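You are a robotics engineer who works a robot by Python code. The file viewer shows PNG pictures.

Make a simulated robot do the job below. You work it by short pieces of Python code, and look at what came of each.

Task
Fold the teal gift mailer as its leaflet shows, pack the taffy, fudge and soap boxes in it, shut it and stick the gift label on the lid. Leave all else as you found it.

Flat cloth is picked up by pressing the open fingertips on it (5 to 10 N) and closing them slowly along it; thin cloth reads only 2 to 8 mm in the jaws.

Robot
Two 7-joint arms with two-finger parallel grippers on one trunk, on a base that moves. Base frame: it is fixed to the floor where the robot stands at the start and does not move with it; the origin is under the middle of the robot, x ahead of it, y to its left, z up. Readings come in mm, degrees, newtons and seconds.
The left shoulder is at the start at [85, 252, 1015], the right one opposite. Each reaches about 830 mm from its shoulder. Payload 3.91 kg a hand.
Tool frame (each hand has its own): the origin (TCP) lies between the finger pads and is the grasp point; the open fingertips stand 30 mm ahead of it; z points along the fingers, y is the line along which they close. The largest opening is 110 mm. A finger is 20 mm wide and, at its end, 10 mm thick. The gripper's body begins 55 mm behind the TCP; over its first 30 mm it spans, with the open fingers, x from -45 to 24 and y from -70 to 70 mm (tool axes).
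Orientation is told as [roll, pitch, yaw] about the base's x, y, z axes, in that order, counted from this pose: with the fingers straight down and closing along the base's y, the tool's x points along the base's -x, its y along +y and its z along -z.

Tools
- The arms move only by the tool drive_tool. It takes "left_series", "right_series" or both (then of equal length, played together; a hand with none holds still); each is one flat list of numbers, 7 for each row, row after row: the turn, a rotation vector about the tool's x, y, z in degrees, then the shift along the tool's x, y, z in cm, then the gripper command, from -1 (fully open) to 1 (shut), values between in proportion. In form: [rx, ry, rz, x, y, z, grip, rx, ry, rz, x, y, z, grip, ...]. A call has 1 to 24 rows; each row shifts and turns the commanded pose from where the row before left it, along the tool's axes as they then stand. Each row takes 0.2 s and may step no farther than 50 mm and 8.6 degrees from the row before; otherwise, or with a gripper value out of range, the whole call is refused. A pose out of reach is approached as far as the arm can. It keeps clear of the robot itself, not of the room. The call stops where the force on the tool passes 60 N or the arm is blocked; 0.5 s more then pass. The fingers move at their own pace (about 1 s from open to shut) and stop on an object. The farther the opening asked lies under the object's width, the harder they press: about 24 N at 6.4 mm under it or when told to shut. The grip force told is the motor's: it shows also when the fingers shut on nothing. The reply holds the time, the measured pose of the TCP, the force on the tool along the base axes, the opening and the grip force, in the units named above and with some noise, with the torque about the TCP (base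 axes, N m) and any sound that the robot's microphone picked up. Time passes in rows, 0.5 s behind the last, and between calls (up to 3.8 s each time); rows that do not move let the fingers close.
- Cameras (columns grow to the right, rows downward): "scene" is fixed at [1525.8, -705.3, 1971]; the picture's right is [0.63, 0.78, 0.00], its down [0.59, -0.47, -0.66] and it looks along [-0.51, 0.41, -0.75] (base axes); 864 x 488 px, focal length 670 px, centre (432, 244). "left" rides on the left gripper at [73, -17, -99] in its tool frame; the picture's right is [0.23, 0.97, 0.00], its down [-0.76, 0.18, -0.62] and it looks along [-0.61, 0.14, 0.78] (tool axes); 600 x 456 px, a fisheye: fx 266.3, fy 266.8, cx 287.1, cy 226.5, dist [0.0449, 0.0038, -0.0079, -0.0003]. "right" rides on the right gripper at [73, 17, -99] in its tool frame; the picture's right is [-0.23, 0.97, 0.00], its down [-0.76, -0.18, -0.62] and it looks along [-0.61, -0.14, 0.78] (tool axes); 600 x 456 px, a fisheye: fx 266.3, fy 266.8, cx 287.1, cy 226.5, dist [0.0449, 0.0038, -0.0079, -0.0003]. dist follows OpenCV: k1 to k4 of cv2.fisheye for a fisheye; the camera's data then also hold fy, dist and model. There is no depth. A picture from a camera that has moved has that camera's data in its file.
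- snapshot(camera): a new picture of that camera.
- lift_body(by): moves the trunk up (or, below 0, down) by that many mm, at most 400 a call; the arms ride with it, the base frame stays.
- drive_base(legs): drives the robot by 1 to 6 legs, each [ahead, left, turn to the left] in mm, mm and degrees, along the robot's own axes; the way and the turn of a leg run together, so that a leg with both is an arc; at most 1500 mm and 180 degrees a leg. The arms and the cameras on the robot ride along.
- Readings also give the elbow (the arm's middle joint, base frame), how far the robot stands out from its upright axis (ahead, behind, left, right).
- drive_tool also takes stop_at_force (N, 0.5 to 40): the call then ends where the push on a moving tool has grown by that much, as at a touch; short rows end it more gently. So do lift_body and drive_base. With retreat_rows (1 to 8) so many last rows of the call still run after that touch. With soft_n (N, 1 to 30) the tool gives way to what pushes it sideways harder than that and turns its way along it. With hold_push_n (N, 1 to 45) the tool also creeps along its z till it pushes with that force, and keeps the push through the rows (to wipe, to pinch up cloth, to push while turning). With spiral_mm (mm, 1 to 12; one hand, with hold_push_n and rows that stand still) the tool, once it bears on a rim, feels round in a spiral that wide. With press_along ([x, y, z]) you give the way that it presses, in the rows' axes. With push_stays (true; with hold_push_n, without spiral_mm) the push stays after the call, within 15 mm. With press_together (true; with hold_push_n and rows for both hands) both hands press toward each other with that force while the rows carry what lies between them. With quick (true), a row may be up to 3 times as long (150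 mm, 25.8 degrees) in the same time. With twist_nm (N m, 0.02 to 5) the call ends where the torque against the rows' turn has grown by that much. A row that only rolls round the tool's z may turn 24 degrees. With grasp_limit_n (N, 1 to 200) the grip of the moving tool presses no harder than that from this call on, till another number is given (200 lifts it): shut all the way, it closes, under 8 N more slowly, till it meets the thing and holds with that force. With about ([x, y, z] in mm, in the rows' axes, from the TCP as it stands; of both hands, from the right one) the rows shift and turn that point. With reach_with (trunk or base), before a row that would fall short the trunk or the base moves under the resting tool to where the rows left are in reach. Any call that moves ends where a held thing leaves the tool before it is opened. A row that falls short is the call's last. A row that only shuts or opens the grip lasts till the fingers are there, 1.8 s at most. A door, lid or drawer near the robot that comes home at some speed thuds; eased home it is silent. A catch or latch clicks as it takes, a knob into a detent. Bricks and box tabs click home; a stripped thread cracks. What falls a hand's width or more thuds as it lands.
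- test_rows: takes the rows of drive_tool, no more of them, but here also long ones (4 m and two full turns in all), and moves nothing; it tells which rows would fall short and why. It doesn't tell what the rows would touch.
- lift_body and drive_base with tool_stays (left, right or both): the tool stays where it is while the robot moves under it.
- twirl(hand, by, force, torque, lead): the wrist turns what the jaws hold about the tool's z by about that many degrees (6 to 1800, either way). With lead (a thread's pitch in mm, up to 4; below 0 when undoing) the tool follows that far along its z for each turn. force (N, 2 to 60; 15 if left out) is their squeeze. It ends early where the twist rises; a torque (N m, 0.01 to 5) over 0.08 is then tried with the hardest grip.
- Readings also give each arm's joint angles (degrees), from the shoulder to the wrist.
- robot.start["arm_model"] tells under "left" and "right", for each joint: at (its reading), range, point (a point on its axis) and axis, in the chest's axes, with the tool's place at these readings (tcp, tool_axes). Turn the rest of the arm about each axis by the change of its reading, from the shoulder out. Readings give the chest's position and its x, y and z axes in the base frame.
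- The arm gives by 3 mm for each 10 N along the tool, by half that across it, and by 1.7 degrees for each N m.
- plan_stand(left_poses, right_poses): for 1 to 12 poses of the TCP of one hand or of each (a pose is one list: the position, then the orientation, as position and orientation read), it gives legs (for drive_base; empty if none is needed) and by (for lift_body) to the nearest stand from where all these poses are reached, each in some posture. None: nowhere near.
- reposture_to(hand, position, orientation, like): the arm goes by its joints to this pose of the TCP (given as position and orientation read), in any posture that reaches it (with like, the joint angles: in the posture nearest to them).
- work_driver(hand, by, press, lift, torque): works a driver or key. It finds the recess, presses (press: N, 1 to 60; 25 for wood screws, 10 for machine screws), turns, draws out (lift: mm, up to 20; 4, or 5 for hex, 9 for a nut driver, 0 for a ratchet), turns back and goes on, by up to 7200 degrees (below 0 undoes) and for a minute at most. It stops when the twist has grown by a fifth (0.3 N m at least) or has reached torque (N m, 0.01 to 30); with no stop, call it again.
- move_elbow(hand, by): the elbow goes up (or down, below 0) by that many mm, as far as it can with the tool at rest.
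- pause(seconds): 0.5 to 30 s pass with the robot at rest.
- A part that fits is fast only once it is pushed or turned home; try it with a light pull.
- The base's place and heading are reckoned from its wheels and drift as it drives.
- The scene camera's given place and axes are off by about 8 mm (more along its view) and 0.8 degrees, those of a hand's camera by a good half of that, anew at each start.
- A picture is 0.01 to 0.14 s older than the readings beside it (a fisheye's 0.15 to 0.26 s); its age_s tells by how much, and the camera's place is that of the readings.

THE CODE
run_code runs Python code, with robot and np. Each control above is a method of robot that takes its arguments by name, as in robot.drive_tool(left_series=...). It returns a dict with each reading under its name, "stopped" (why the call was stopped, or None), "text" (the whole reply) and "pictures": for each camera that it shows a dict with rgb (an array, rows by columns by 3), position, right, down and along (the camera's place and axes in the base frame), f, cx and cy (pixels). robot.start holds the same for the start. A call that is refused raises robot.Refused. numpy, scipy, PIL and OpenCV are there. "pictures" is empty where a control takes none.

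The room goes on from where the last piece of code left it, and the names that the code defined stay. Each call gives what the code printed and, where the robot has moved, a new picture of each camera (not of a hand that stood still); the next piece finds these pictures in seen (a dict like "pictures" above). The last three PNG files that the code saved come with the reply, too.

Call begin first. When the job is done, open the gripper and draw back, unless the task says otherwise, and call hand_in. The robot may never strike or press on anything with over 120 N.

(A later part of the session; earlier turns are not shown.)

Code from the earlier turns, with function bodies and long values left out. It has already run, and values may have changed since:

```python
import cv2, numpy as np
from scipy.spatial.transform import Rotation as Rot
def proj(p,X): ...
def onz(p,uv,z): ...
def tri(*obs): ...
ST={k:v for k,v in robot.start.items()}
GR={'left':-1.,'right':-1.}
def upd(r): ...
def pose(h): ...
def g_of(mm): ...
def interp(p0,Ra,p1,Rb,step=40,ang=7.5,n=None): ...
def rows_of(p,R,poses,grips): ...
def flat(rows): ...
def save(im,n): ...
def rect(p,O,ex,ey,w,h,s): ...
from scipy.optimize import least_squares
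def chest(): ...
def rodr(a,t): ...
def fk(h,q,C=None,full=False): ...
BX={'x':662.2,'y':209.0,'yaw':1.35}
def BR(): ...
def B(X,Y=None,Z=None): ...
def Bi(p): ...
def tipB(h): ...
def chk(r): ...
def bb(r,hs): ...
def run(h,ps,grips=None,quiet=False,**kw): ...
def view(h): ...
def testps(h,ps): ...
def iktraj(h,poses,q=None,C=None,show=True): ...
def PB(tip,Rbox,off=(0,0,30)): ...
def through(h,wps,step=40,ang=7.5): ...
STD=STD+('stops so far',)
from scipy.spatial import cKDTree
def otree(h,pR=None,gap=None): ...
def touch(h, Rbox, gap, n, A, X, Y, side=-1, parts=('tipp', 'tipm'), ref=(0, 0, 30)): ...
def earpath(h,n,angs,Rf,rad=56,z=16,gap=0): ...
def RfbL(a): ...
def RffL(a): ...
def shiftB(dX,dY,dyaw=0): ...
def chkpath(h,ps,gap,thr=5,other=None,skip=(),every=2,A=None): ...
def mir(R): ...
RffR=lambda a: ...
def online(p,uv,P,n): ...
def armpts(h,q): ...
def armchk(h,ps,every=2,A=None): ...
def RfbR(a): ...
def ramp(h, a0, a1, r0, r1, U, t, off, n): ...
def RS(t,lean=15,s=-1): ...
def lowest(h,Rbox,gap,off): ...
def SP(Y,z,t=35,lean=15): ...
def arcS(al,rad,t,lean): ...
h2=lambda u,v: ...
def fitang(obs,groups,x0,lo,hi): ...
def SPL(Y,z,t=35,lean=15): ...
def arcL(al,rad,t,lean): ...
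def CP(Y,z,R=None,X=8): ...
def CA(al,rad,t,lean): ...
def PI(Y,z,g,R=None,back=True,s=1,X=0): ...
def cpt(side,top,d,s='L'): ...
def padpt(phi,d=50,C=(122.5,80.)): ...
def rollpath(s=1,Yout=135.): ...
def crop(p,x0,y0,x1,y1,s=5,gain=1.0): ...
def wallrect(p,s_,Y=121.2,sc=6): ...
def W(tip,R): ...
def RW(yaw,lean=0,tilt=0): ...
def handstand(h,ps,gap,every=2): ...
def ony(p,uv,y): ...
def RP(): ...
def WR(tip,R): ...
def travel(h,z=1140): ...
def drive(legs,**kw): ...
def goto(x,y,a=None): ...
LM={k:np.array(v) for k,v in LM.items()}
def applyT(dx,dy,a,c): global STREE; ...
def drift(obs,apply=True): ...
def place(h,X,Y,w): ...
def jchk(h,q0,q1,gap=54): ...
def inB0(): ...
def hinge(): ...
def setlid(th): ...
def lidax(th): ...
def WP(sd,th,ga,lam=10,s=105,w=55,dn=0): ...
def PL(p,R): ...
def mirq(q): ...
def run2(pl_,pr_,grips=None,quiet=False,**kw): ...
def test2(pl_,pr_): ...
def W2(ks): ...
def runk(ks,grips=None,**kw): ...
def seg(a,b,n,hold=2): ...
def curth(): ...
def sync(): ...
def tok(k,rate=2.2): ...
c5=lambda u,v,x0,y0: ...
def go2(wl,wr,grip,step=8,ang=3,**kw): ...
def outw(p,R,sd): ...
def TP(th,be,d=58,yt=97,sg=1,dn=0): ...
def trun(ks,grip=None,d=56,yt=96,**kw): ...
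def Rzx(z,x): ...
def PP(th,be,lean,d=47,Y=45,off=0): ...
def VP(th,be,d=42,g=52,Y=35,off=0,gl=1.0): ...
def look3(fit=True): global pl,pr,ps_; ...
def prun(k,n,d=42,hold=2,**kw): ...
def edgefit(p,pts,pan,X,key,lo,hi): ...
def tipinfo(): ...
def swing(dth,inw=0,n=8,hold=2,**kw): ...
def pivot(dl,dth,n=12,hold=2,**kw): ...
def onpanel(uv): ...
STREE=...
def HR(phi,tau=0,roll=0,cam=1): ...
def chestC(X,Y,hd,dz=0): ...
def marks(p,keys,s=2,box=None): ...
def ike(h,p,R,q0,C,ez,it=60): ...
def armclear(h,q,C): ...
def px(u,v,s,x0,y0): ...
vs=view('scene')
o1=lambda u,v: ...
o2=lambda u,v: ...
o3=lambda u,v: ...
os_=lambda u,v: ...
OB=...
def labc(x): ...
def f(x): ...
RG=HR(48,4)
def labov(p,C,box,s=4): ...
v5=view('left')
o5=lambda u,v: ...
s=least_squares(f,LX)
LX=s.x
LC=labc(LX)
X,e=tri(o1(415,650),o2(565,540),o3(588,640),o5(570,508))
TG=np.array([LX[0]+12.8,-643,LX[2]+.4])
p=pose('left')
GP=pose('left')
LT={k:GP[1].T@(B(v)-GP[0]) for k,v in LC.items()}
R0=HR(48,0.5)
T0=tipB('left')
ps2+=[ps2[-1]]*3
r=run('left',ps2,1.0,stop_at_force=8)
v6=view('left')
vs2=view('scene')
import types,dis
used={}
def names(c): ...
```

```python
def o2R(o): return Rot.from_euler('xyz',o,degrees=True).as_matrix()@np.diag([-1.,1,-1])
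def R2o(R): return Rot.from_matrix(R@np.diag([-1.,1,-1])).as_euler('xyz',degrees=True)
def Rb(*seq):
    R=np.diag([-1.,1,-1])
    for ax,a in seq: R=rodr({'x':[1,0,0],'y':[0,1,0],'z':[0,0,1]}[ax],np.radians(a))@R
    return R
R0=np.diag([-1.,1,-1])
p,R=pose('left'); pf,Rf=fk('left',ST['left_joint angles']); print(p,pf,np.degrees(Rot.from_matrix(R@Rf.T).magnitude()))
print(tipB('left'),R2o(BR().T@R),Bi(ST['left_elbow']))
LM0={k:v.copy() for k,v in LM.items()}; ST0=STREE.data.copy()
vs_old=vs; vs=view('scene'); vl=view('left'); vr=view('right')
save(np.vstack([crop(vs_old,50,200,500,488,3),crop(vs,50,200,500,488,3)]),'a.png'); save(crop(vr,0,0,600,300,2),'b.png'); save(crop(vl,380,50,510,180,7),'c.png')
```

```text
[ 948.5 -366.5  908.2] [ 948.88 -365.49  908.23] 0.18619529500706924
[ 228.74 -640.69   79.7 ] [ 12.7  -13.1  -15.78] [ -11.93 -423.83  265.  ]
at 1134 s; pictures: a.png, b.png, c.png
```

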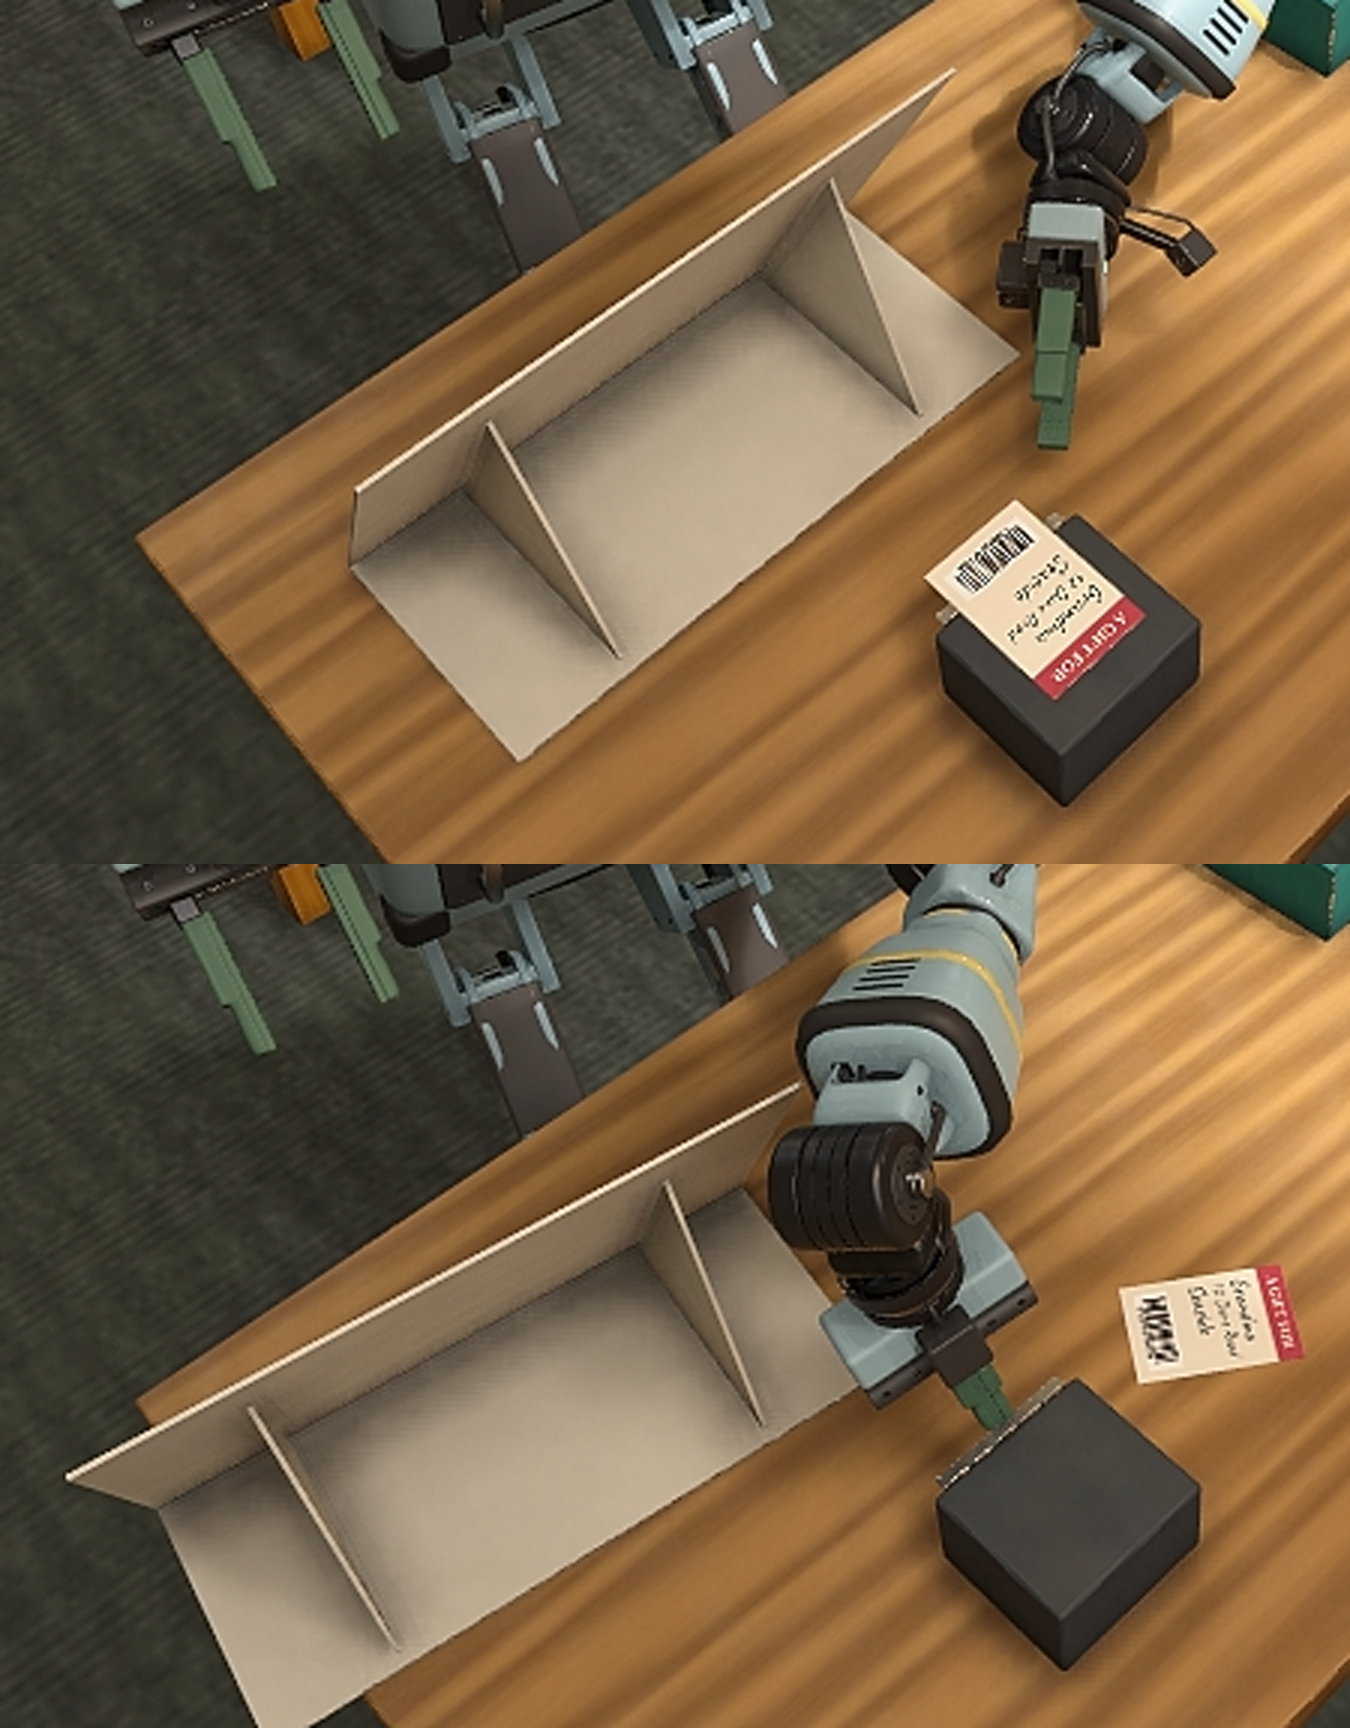

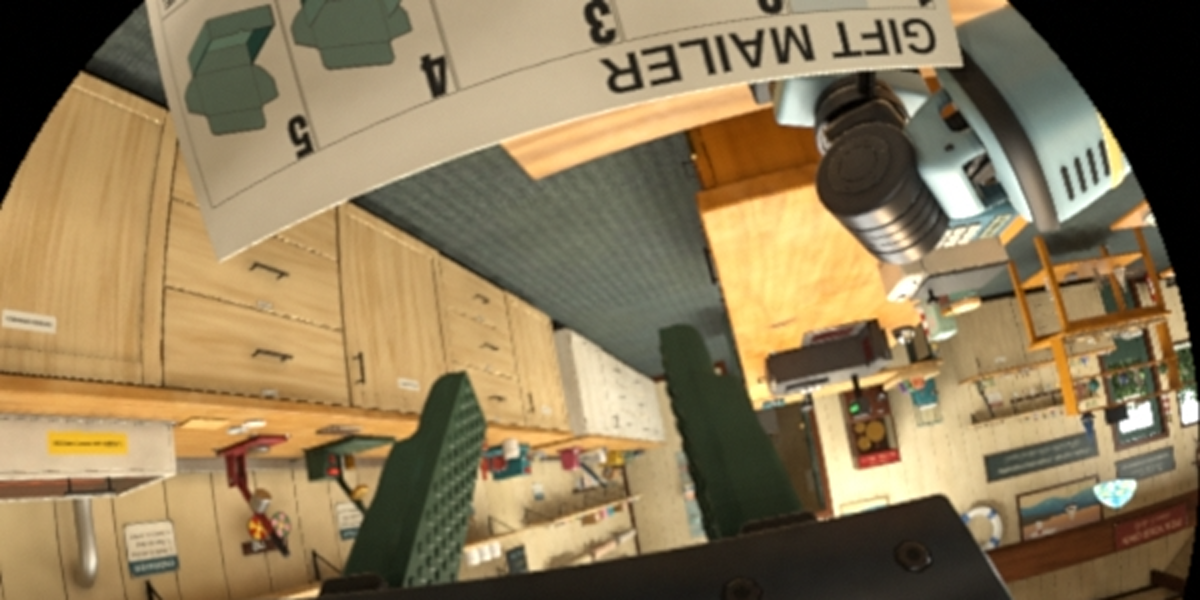

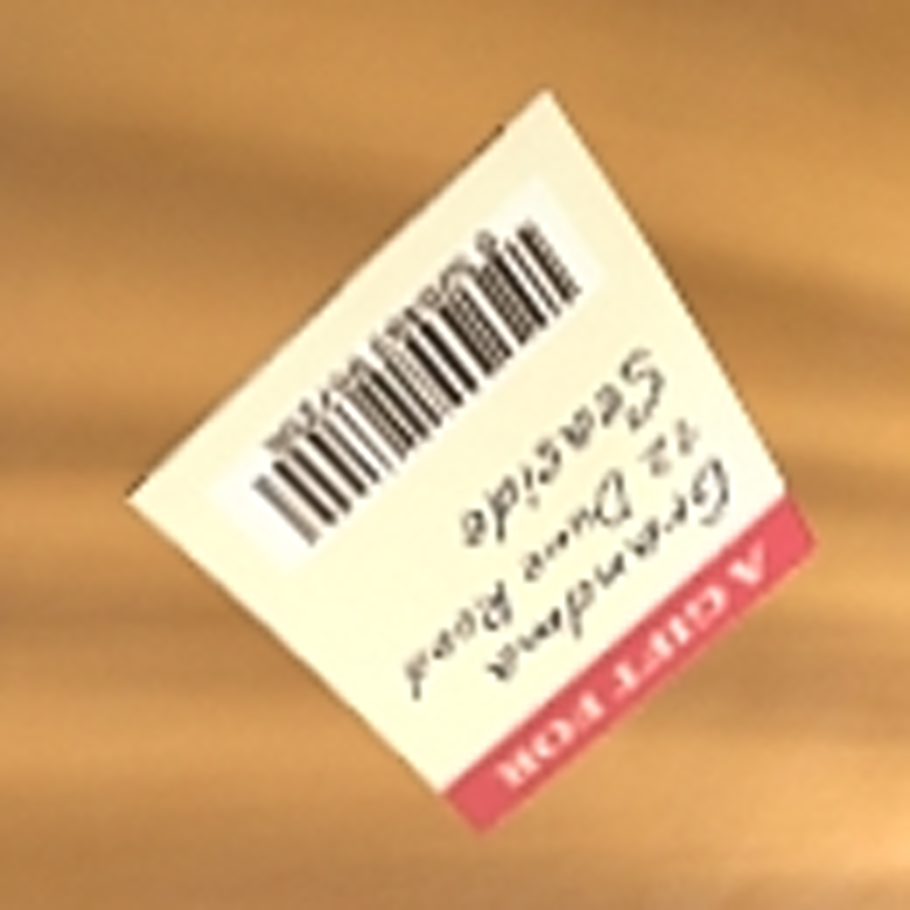

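```python
old=lambda u,v:np.array(px(u,v,3,50,200)); new=lambda u,v:np.array(px(u,v-864,3,50,200))
SP0={'TL':old(953,70),'TR':old(357,490),'BR':old(351,566),'gL':old(920,414),'gR':old(619,657),'RR':old(520,761),'RL':old(1020,354)}
SZ={'TL':1067,'TR':1067,'BR':802,'gL':802,'gR':802,'RR':802,'RL':802}
SPW={k:onz(vs,uv,SZ[k]) for k,uv in SP0.items()}; print({k:Bi(v).round().tolist() for k,v in SPW.items()})
SC=np.mean([LM0[k] for k in('sBR','sBL','pRR','pRL')],0); SC[2]=0
def standT(x): 
    Qm=rodr([0,0,1],np.radians(x[2])); return lambda P_:(np.asarray(P_,float)-SC)@Qm.T+SC+[x[0],x[1],0]
def fitstand(obs,view_):
    s_=least_squares(lambda x:np.ravel([proj(view_,standT(x)(SPW[k]))[0]-uv for k,uv in obs.items()]),[0,0,0]); print('stand shift box frame',(BR().T@[*s_.x[:2],0]).round(1),'turn',s_.x[2].round(1),'res',s_.fun.round(1)); return s_.x
SX=fitstand({'TL':new(800,1085),'TR':new(67,1476),'BR':new(160,1508),'gL':new(763,1426),'gR':new(399,1649)},vs)
def setstand(x):
    global STREE
    Tf=standT(x); STREE=cKDTree(Tf(ST0))
    for k in('sBR','sBL','sTL','sTR','pRR','pRL'): LM[k]=Tf(LM0[k])
setstand(SX); print({k:Bi(LM[k]).round().tolist() for k in('sBR','sBL','sTL','sTR','pRR','pRL')})
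print(armclear('left',ST['left_joint angles'],chest()),handstand('left',[pose('left')],0))
p,R=pose('left'); t0=tipB('left'); Rl=BR().T@R
ps=through('left',[PB(t0+[-4,12,14],Rl),PB(t0+[0,60,50],Rl),PB([200,-440,170],RW(-15,12))],step=15,ang=3)
print(testps('left',ps)); 
for q in iktraj('left',ps[::2],show=False): print(q.round(),armclear('left',q,chest()))
```

```text
{'TL': [55.0, -489.0, 267.0], 'TR': [46.0, -910.0, 267.0], 'BR': [-105.0, -907.0, 2.0], 'gL': [82.0, -572.0, 2.0], 'gR': [76.0, -827.0, 2.0], 'RR': [88.0, -911.0, 2.0], 'RL': [97.0, -489.0, 2.0]}
stand shift box frame [  -9.5 -132.7    0. ] turn -9.1 res [ 0.   0.2  0.4  0.4 -0.3 -0.2  0.6 -0.5 -0.8 -0.1]
{'sBR': [-146.0, -1021.0, 2.0], 'sBL': [-69.0, -606.0, 2.0], 'sTL': [76.0, -633.0, 264.0], 'sTR': [5.0, -1049.0, 270.0], 'pRR': [43.0, -1056.0, 2.0], 'pRL': [120.0, -640.0, 2.0]}
{'stand': -8, 'table': 197, 'box': 261, 'mg': 10, 'el': [-10.0, -423.0, 267.0]} 40
every row is in reach
[105. -10. -72.  44.  50. -95.  47.] {'stand': -1, 'table': 211, 'box': 260, 'mg': 13, 'el': [2.0, -408.0, 281.0]}
[109.  -5. -81.  51.  60. -95.  51.] {'stand': 18, 'table': 230, 'box': 259, 'mg': 18, 'el': [16.0, -382.0, 300.0]}
[114.  -0. -87.  56.  68. -93.  53.] {'stand': 38, 'table': 251, 'box': 258, 'mg': 22, 'el': [27.0, -358.0, 321.0]}
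[117.   4. -91.  61.  73. -92.  55.] {'stand': 57, 'table': 270, 'box': 258, 'mg': 23, 'el': [33.0, -337.0, 340.0]}
[119.  10. -92.  70.  77. -91.  57.] {'stand': 74, 'table': 281, 'box': 245, 'mg': 24, 'el': [39.0, -299.0, 351.0]}
[121.  17. -93.  77.  79. -89.  58.] {'stand': 94, 'table': 288, 'box': 234, 'mg': 26, 'el': [41.0, -263.0, 358.0]}
[121.  22. -92.  83.  81. -88.  58.] {'stand': 119, 'table': 293, 'box': 225, 'mg': 27, 'el': [40.0, -229.0, 363.0]}
[122.  28. -91.  88.  82. -87.  57.] {'stand': 146, 'table': 294, 'box': 217, 'mg': 28, 'el': [35.0, -197.0, 364.0]}
[122.  33. -90.  92.  84. -87.  56.] {'stand': 176, 'table': 294, 'box': 212, 'mg': 28, 'el': [27.0, -165.0, 364.0]}
at 1134 s; pictures: scene
```

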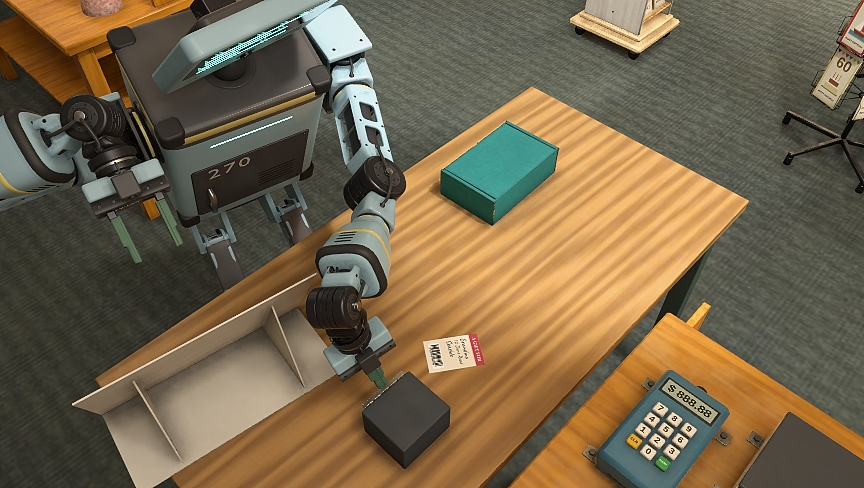

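```python
def sane(h):
    p_,R_=pose(h); pf_,Rf_=fk(h,ST[h+'_joint angles'])
    assert np.linalg.norm(p_-pf_)<12 and np.degrees(Rot.from_matrix(R_@Rf_.T).magnitude())<4,'pose code inconsistent'
def run(h,ps,grips=None,quiet=False,**kw):
    sane(h); p0,Ra=pose(h)
    rows=rows_of(p0,Ra,ps,GR[h] if grips is None else grips); GR[h]=rows[-1][6]
    for i in range(0,len(rows),24):
        r=upd(robot.drive_tool(**{h+'_series':flat(rows[i:i+24])},**kw)); chk(r)
        if r['stopped']: break
    if not quiet: bb(r,(h,))
    return r
r=run('left',ps[:7],1.0,stop_at_force=6)
if not r['stopped']:
    r=run('left',through('left',[PB([200,-440,170],RW(-15,12))],step=25,ang=4),g_of(100))
print(ST['left_joint angles'],armclear('left',ST['left_joint angles'],chest()))
vs=view('scene'); save(crop(vs,50,200,500,488,3),'a.png')
```

```text
t=1138.0 | L tipB=[ 229.06 -580.81  128.51] o=[ 12.9  -13.   -15.88] F=[0.3, 0.5, 0.6] M=[0.0, 0.01, 0.0] gap=0.1 gf=18.5
t=1139.9 | L tipB=[ 200.39 -439.24  169.92] o=[ -0.4  -11.7  -15.28] F=[0.6, 1.1, 0.0] M=[0.02, -0.02, -0.03] gap=100.4 gf=0.1
[103.3, 32.2, -62.1, 93.5, 69.7, -103.4, 50.5] {'stand': 191, 'table': 211, 'box': 130, 'mg': 12, 'el': [25.0, -170.0, 281.0]}
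at 1140 s; pictures: scene, left, a.png
```

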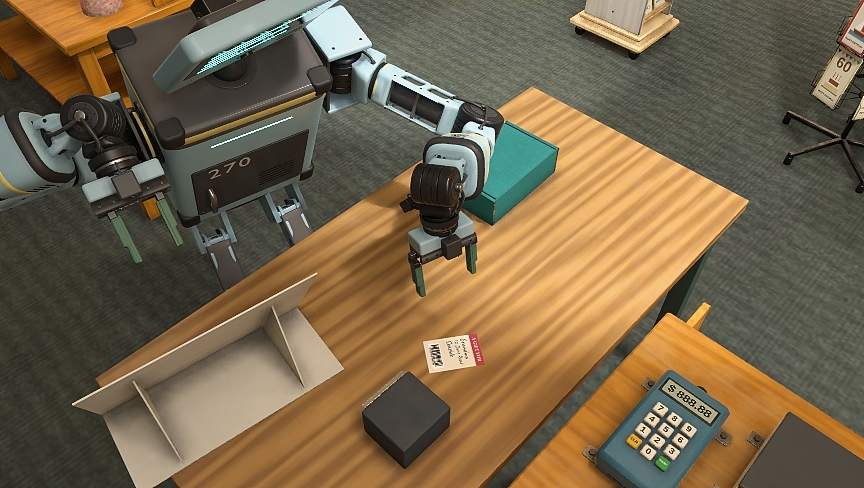

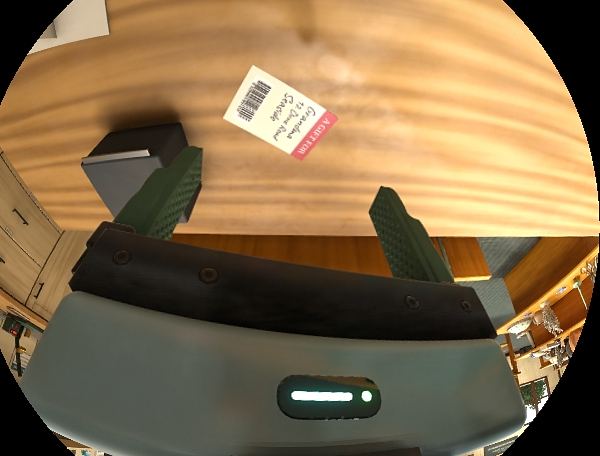

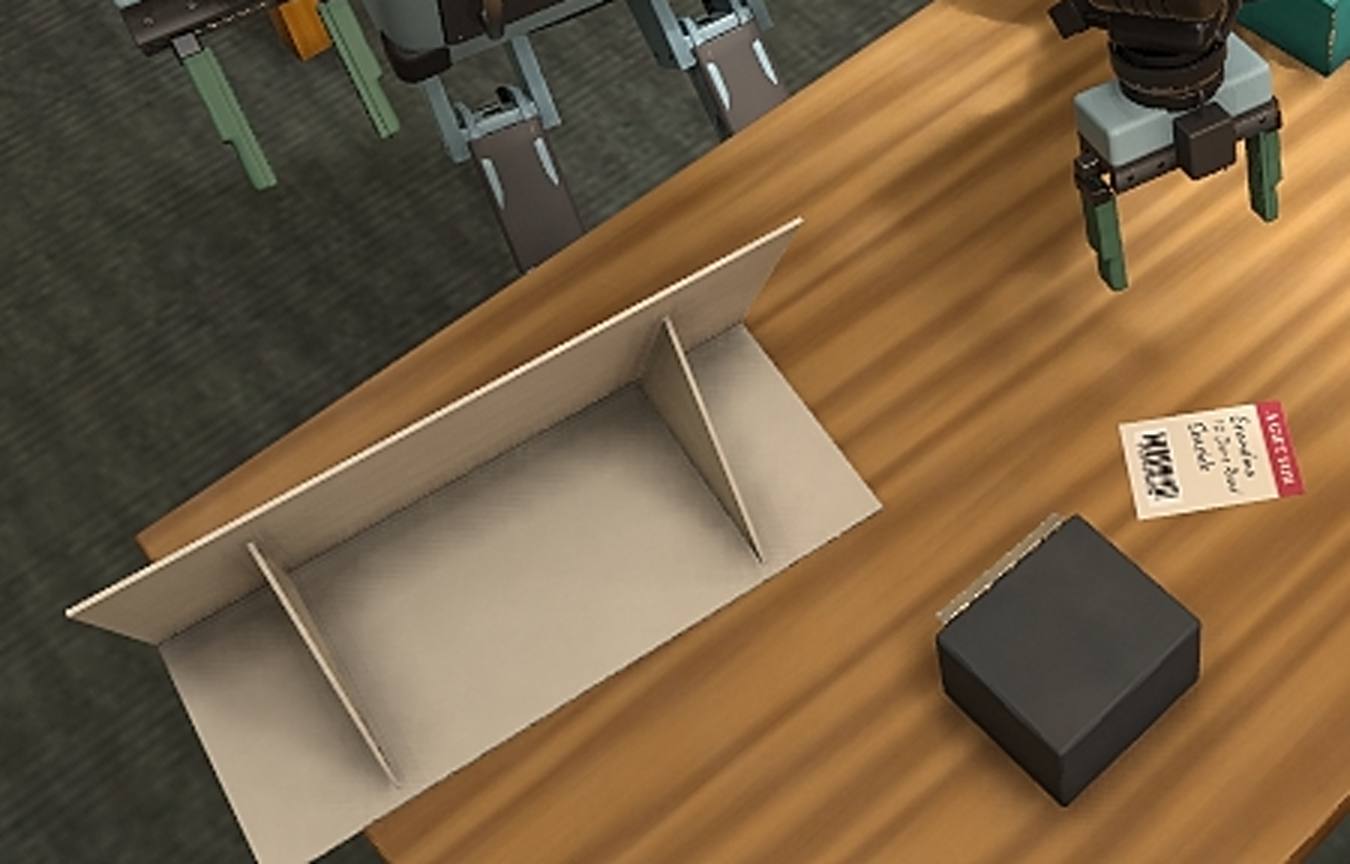

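```python
w1=view('left')
def quad(p,box,thr=None,show=None):
    # label corners from its outline: fit 4 lines to sub-pixel edges around a first guess
    pass
def labmask(p,z,c0,half=110,s=3):
    O=B([c0[0]+half,c0[1]+half,z]); im=rect(p,O,-BR()[:,1],-BR()[:,0],2*half,2*half,s); return im
ims=[labmask(v,0.4,(285,-490)) for v in (w1,vl,vs)]
for im in ims:
    for k in range(0,221,20): cv2.line(im,(k*3,0),(k*3,8),(0,255,0),1); cv2.line(im,(0,k*3),(8,k*3),(0,255,0),1)
save(np.hstack(ims),'a.png')
```

```text
at 1140 s; pictures: a.png
```

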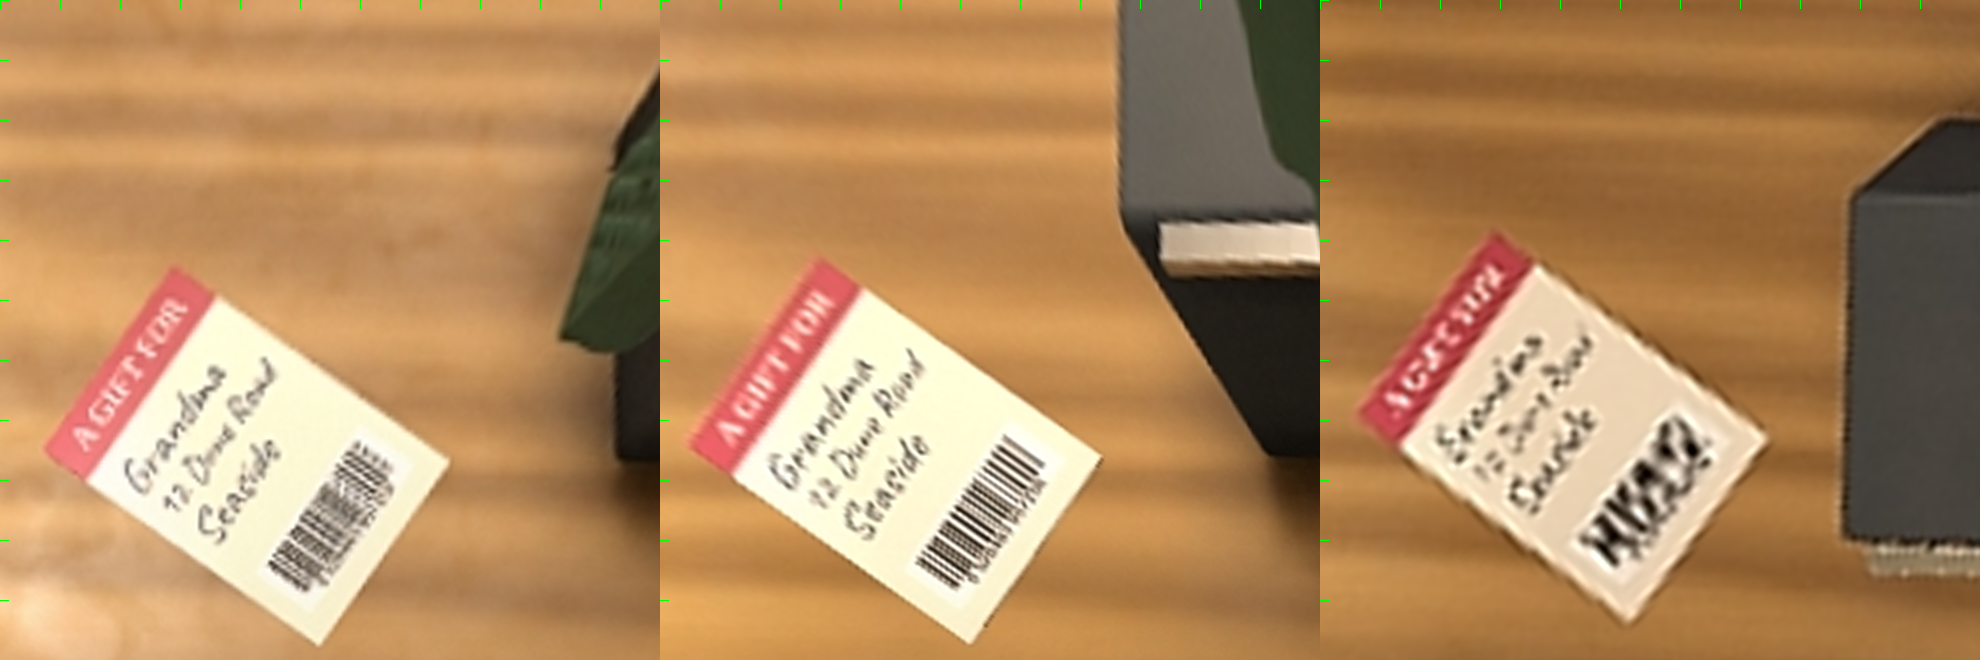

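```python
LP=[244,-460,54.7]
ps=through('left',[PB([235,-455,120],RW(40,4)),PB([LP[0],LP[1],45],RW(LP[2],0))],step=25,ang=6)
print(testps('left',ps+[PB([LP[0],LP[1],0],RW(LP[2],0))])[:400],handstand('left',ps,100))
for q in iktraj('left',ps[::3]+[PB([LP[0],LP[1],0],RW(LP[2],0))],show=False): print(q.round(),armclear('left',q,chest()))
```

```text
every row is in reach 123
[114.  35. -78.  92.  79. -94.  58.] {'stand': 189, 'table': 256, 'box': 174, 'mg': 21, 'el': [26.0, -160.0, 326.0]}
[118.  32. -86.  86.  82. -91.  73.] {'stand': 179, 'table': 272, 'box': 192, 'mg': 24, 'el': [31.0, -176.0, 342.0]}
[118.  28. -90.  79.  85. -90.  86.] {'stand': 175, 'table': 275, 'box': 199, 'mg': 25, 'el': [36.0, -196.0, 345.0]}
[118.  25. -91.  72.  87. -90.  99.] {'stand': 176, 'table': 271, 'box': 200, 'mg': 25, 'el': [39.0, -217.0, 341.0]}
[112.  23. -90.  66.  86. -86. 106.] {'stand': 177, 'table': 224, 'box': 173, 'mg': 29, 'el': [39.0, -228.0, 307.0]}
[105.  21. -89.  60.  81. -82. 107.] {'stand': 185, 'table': 160, 'box': 143, 'mg': 33, 'el': [34.0, -239.0, 268.0]}
at 1140 s; pictures: scene
```

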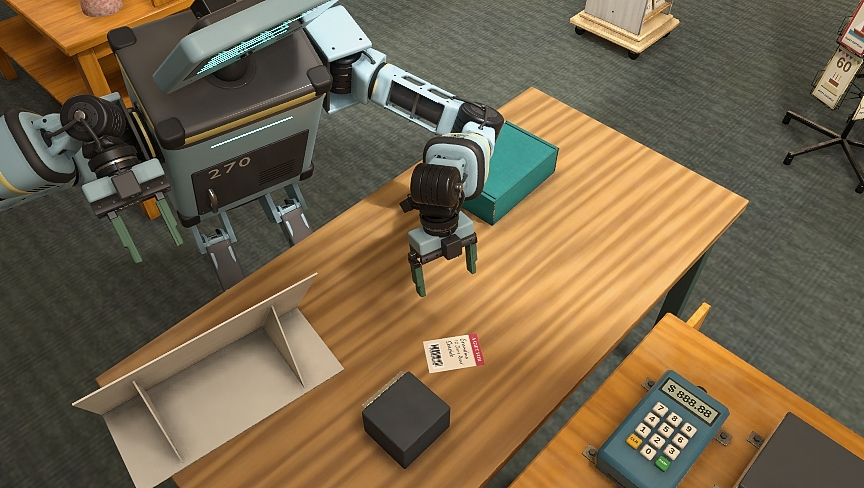

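```python
def r2w(u,v,c0=(285,-490),z=0.4): return B([c0[0]+110-v/3,c0[1]+110-u/3,z])
cs_=[(178,231),(449,438),(309,624),(38,414)]; cw=[(175,266),(450,461),(319,646),(44,451)]; cl=[(162,257),(442,457),(311,644),(27,445)]
obs=[(r2w(*a),w1,proj(w1,r2w(*b))[0]) for a,b in zip(cs_,cw)]+[(r2w(*a),vl,proj(vl,r2w(*b))[0]) for a,b in zip(cs_,cl)]
Tf=standT(SX)
obs+=[(Tf(SPW['TR']),vr,h2(219,261)),(Tf(SPW['TL']),vr,h2(962,68)),(Tf(SPW['RL']),w1,(108,35))]
drift(obs,apply=False)
LW=np.mean([r2w(*c) for c in cw+cl],0); LYAW=BX['yaw']+54.7; print(LW,LYAW)
save(marks(w1,LM,3,(0,0,300,200)),'a.png')
```

```text
drift [-6.  -2.   1.8] about [ 915. -272.    0.] res [[1.2, 1.3], [0.8, 0.6], [1.6, -0.9], [2.2, 1.0], [-1.4, -0.5], [-1.7, -0.4], [-0.2, -1.8], [-1.3, -0.7], [-1.1, 2.6], [-0.3, 0.9], [0.4, -0.2]]
[ 942.68 -180.31  800.4 ] 63.679460179719136
at 1140 s; pictures: a.png
```

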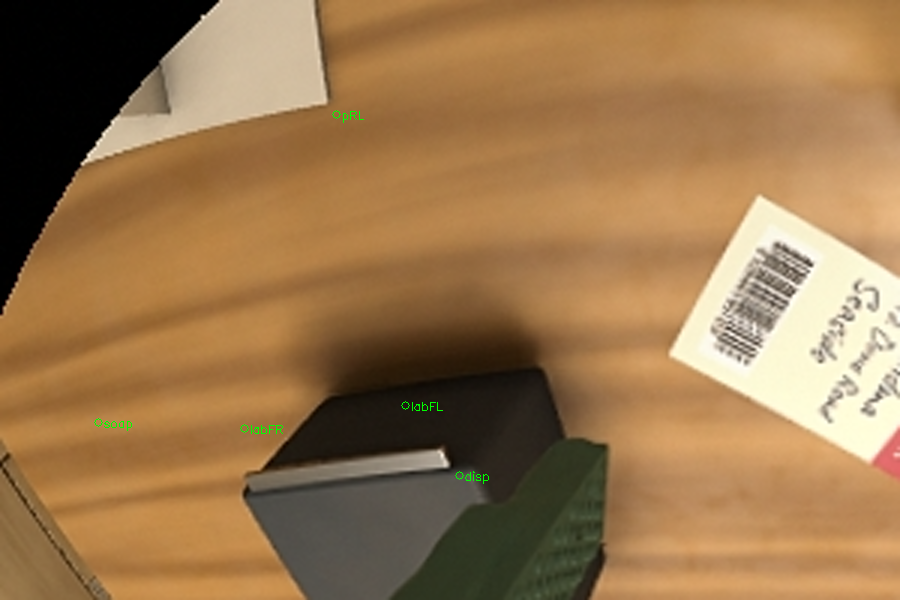

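```python
def applyAll(dx,dy,a,c):
    global ST0,SC,SX
    Qm=rodr([0,0,1],np.radians(a)); c_=np.array([c[0],c[1],0.]); T_=lambda P_:(np.asarray(P_,float)-c_)@Qm.T+c_+[dx,dy,0]
    applyT(dx,dy,a,c)
    for D in(LM0,SPW):
        for k in D: D[k]=T_(D[k])
    ST0=T_(ST0); SC=T_(SC); SX=np.r_[(Qm@[SX[0],SX[1],0])[:2],SX[2]]
applyAll(-6,-2,1.8,[915,-272]); vs=view('scene')
print(Bi(LW),LYAW-BX['yaw'],BX)
def standgrip(x,Z=150,inn=25):
    Tf=standT(x); bl,tl,br=Tf(LM0['sBL']),Tf(LM0['sTL']),Tf(LM0['sBR'])
    u=(tl-bl); u/=np.linalg.norm(u); z=br-bl; z[2]=0; z/=np.linalg.norm(z)
    R=Rzx(z,u); return W(bl+u*(Z/u[2])+z*inn,R)
g0=standgrip(SX,inn=-45); g1=standgrip(SX); g2=standgrip([0,0,0]); g3=standgrip([0,0,0],inn=-50)
p,R=pose('left')
ps=through('left',[(0.5*(p+g0[0])+BR()@[20,60,40.],Rot.from_matrix([R,g0[1]]).mean().as_matrix()),g0],step=25,ang=6)
print(len(ps),testps('left',ps+[g1,g2,g3])[:500],handstand('left',ps,40))
for q in iktraj('left',ps[::3]+[g0,g1,g2,g3],show=False): print(q.round(),armclear('left',q,chest()))
```

```text
[ 252.83 -460.92    0.4 ] 52.900000000000006 {'x': 608.1026023426757, 'y': 225.19613477966487, 'yaw': np.float64(10.779460179719134)}
26 every row is in reach 49
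[114.  36. -77.  92.  83. -94.  56.] {'stand': 206, 'table': 259, 'box': 175, 'mg': 21, 'el': [43.0, -148.0, 329.0]}
[118.  36. -82.  87.  98. -93.  63.] {'stand': 228, 'table': 274, 'box': 190, 'mg': 22, 'el': [42.0, -144.0, 344.0]}
[117.  38. -81.  84. 110. -92.  71.] {'stand': 250, 'table': 269, 'box': 185, 'mg': 23, 'el': [39.0, -136.0, 339.0]}
[112.  40. -77.  83. 119. -92.  81.] {'stand': 271, 'table': 251, 'box': 167, 'mg': 23, 'el': [34.0, -123.0, 321.0]}
[105.  43. -70.  85. 126. -90.  92.] {'stand': 289, 'table': 223, 'box': 139, 'mg': 25, 'el': [24.0, -105.0, 293.0]}
[ 94.  43. -62.  90. 128. -82. 105.] {'stand': 272, 'table': 177, 'box': 93, 'mg': 33, 'el': [11.0, -100.0, 247.0]}
[ 81.  43. -53.  97. 128. -72. 117.] {'stand': 257, 'table': 127, 'box': 43, 'mg': 36, 'el': [-12.0, -95.0, 197.0]}
[ 68.  41. -47. 104. 126. -59. 128.] {'stand': 240, 'table': 81, 'box': -3, 'mg': 38, 'el': [-43.0, -93.0, 151.0]}
[ 59.  40. -46. 111. 123. -43. 137.] {'stand': 215, 'table': 48, 'box': -36, 'mg': 33, 'el': [-75.0, -92.0, 118.0]}
[ 56.  39. -47. 113. 122. -36. 139.] {'stand': 205, 'table': 40, 'box': -44, 'mg': 31, 'el': [-84.0, -92.0, 110.0]}
[ 65.  32. -59. 110. 118. -27. 143.] {'stand': 135, 'table': 45, 'box': -38, 'mg': 29, 'el': [-49.0, -139.0, 115.0]}
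[ 43.  54. -43. 129. 126. -23. 134.] {'stand': 267, 'table': 70, 'box': -1, 'mg': 15, 'el': [-137.0, -13.0, 140.0]}
[ 20.  55. -15. 129. 132. -38. 129.] {'stand': 342, 'table': 69, 'box': -1, 'mg': 15, 'el': [-206.0, 16.0, 139.0]}
at 1140 s; pictures: scene
```

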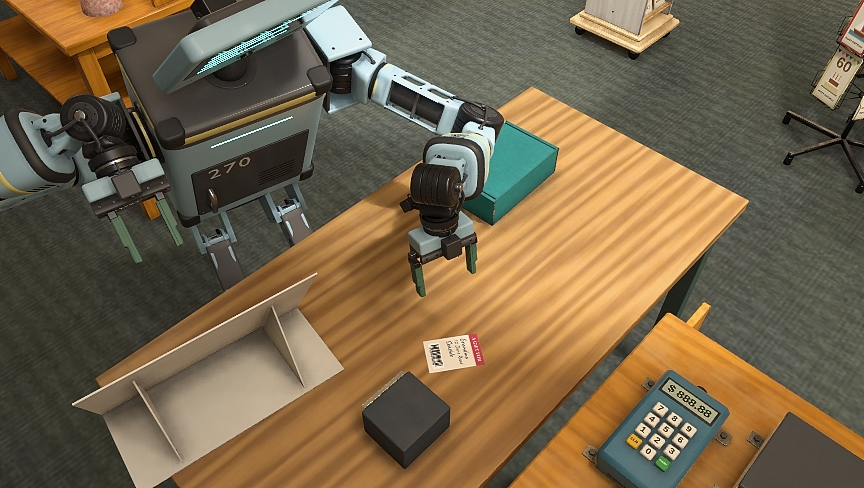

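```python
def standgrip(x,Z=185,inn=26,psi=32,back=0):
    Tf=standT(x); bl,tl,br=Tf(LM0['sBL']),Tf(LM0['sTL']),Tf(LM0['sBR'])
    u=(tl-bl); u/=np.linalg.norm(u); z=br-bl; z[2]=0; z/=np.linalg.norm(z)
    zz=z*np.cos(np.radians(psi))-u*np.sin(np.radians(psi))
    R=Rzx(zz,u); return W(bl+u*(Z/u[2])+z*inn-zz*back,R)
g0=standgrip(SX,back=75); g1=standgrip(SX); g2=standgrip([0,0,0]); g3=standgrip([0,0,0],back=75)
p,R=pose('left')
ps=through('left',[(0.5*(p+g0[0])+BR()@[10,50,30.],Rot.from_matrix([R,g0[1]]).mean().as_matrix()),g0],step=25,ang=6)
print(len(ps),testps('left',ps+[g1,g2,g3])[:500],handstand('left',ps,40))
for q in iktraj('left',ps[::3]+[g0,g1,g2,g3],show=False): print(q.round(),armclear('left',q,chest()))
```

```text
22 every row is in reach 38
[115.  35. -78.  92.  83. -95.  57.] {'stand': 202, 'table': 263, 'box': 180, 'mg': 20, 'el': [44.0, -152.0, 333.0]}
[121.  34. -84.  86.  98. -94.  69.] {'stand': 218, 'table': 290, 'box': 207, 'mg': 21, 'el': [45.0, -158.0, 360.0]}
[122.  34. -85.  82. 109. -95.  80.] {'stand': 235, 'table': 297, 'box': 215, 'mg': 20, 'el': [45.0, -159.0, 367.0]}
[121.  35. -83.  81. 118. -96.  94.] {'stand': 251, 'table': 291, 'box': 208, 'mg': 19, 'el': [44.0, -153.0, 361.0]}
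[116.  35. -78.  82. 123. -92. 110.] {'stand': 244, 'table': 270, 'box': 187, 'mg': 23, 'el': [44.0, -152.0, 340.0]}
[110.  35. -73.  86. 126. -85. 127.] {'stand': 224, 'table': 242, 'box': 158, 'mg': 30, 'el': [43.0, -150.0, 312.0]}
[105.  36. -71.  92. 127. -73. 143.] {'stand': 201, 'table': 218, 'box': 134, 'mg': 29, 'el': [38.0, -144.0, 288.0]}
[104.  38. -75.  99. 130. -56. 157.] {'stand': 174, 'table': 213, 'box': 129, 'mg': 15, 'el': [34.0, -135.0, 283.0]}
[106.  38. -77.  99. 131. -55. 156.] {'stand': 174, 'table': 218, 'box': 134, 'mg': 16, 'el': [35.0, -134.0, 288.0]}
[107.  30. -85.  99. 128. -45. 158.] {'stand': 103, 'table': 215, 'box': 136, 'mg': 14, 'el': [47.0, -177.0, 285.0]}
[109.  58. -90. 123. 129. -37. 159.] {'stand': 245, 'table': 229, 'box': 154, 'mg': 13, 'el': [-19.0, -33.0, 308.0]}
[107.  67. -81. 121. 137. -50. 153.] {'stand': 312, 'table': 244, 'box': 160, 'mg': 19, 'el': [-56.0, 6.0, 314.0]}
at 1140 s; pictures: scene
```

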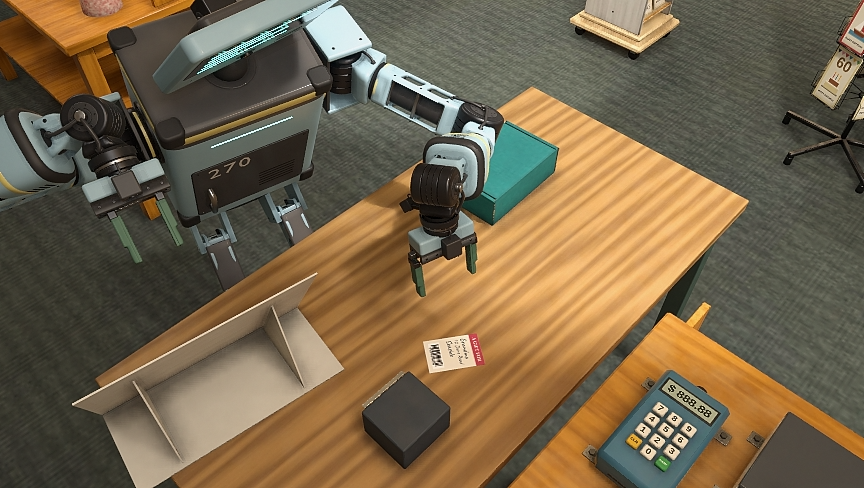

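```python
def standgrip(x,Z=185,inn=26,psi=32,back=0):
    Tf=standT(x); bl,tl,br=Tf(LM0['sBL']),Tf(LM0['sTL']),Tf(LM0['sBR'])
    u=(tl-bl); u/=np.linalg.norm(u); z=br-bl; z[2]=0; z/=np.linalg.norm(z)
    zz=z*np.cos(np.radians(psi))-u*np.sin(np.radians(psi))
    R=Rzx(zz,-u); return W(bl+u*(Z/u[2])+z*inn-zz*back,R)
g0=standgrip(SX,back=75); g1=standgrip(SX); g2=standgrip([0,0,0]); g3=standgrip([0,0,0],back=75)
p,R=pose('left')
ps=through('left',[(0.5*(p+g0[0])+BR()@[10,60,30.],Rot.from_matrix([R,g0[1]]).mean().as_matrix()),g0],step=25,ang=6)
t=testps('left',ps+[g1,g2,g3]); hs=handstand('left',ps,40); print(len(ps),t[:500],hs)
cl_=[armclear('left',q,chest()) for q in iktraj('left',ps[::3]+[g0,g1,g2,g3],show=False)]
for c in cl_: print(c)
if 'every row' in t and hs>25 and min(c['box'] for c in cl_)>60 and min(c['stand'] for c in cl_)>60:
    r=run('left',ps,g_of(44)); print(ST['left_joint angles'],armclear('left',ST['left_joint angles'],chest()))
    w2=view('left')
    im=crop(w2,0,0,600,400,2)
    for a,b in(('sBL','sTL'),('sTL','sTR'),('sBL','pRL')):
        for t_ in np.linspace(0,1,25):
            uv=proj(w2,LM[a]*t_+LM[b]*(1-t_))[0]*2+.5; cv2.circle(im,tuple(np.round(uv).astype(int).tolist()),2,(0,255,0),-1)
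    save(im,'a.png')
```

```text
16 every row is in reach 38
{'stand': 209, 'table': 252, 'box': 168, 'mg': 23, 'el': [39.0, -136.0, 322.0]}
{'stand': 242, 'table': 254, 'box': 170, 'mg': 33, 'el': [25.0, -102.0, 324.0]}
{'stand': 271, 'table': 243, 'box': 159, 'mg': 39, 'el': [12.0, -78.0, 313.0]}
{'stand': 258, 'table': 218, 'box': 134, 'mg': 39, 'el': [13.0, -85.0, 288.0]}
{'stand': 221, 'table': 180, 'box': 96, 'mg': 40, 'el': [19.0, -116.0, 250.0]}
{'stand': 174, 'table': 138, 'box': 57, 'mg': 45, 'el': [21.0, -163.0, 208.0]}
{'stand': 174, 'table': 130, 'box': 51, 'mg': 43, 'el': [19.0, -167.0, 200.0]}
{'stand': 103, 'table': 108, 'box': 51, 'mg': 45, 'el': [16.0, -208.0, 178.0]}
{'stand': 245, 'table': 109, 'box': 25, 'mg': 21, 'el': [-44.0, -63.0, 179.0]}
{'stand': 312, 'table': 129, 'box': 45, 'mg': 23, 'el': [-62.0, -28.0, 199.0]}
at 1140 s; pictures: scene
```

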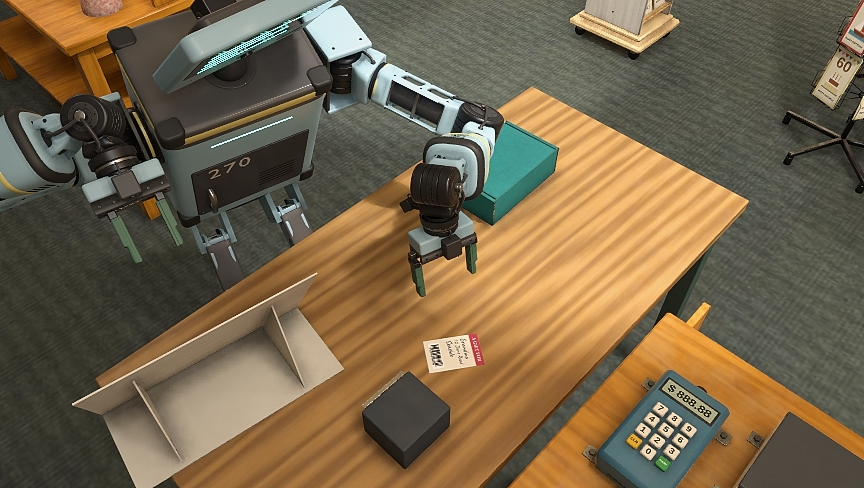

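```python
r=upd(robot.move_elbow(hand='left',by=90)); print(ST['left_joint angles'],armclear('left',ST['left_joint angles'],chest()))
r=run('left',ps[:8],g_of(44)); c=armclear('left',ST['left_joint angles'],chest()); print(ST['left_joint angles'],c)
if c['box']>150:
    r=run('left',through('left',[g0],step=25,ang=6),g_of(44)); print(ST['left_joint angles'],armclear('left',ST['left_joint angles'],chest()))
    w2=view('left')
    im=crop(w2,0,0,600,400,2)
    for a,b in(('sBL','sTL'),('sTL','sTR'),('sBL','pRL')):
        for t_ in np.linspace(0,1,25):
            uv=proj(w2,LM[a]*t_+LM[b]*(1-t_))[0]*2+.5; cv2.circle(im,tuple(np.round(uv).astype(int).tolist()),2,(0,255,0),-1)
    save(im,'a.png')
```

```text
[124.3, 36.2, -93.0, 93.3, 87.0, -84.2, 54.3] {'stand': 198, 'table': 304, 'box': 223, 'mg': 31, 'el': [39.0, -145.0, 376.0]}
t=1143.4 | L tipB=[ 146.57 -461.48  223.76] o=[-25.7  -25.8  -42.08] F=[-0.6, -0.2, -0.3] M=[0.0, -0.03, 0.0] gap=44.7 gf=0.0
[118.3, 51.5, -79.5, 105.2, 107.2, -67.5, 18.6] {'stand': 277, 'table': 272, 'box': 188, 'mg': 39, 'el': [6.0, -65.0, 342.0]}
t=1145.5 | L tipB=[  60.59 -590.7   222.25] o=[-46.5  -47.5  -62.38] F=[-0.7, -0.9, 0.3] M=[-0.01, 0.03, -0.04] gap=44.7 gf=0.0
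[100.0, 36.5, -68.2, 99.4, 124.2, -59.6, -18.9] {'stand': 174, 'table': 189, 'box': 105, 'mg': 40, 'el': [33.0, -141.0, 259.0]}
at 1145 s; pictures: scene, left, a.png
```

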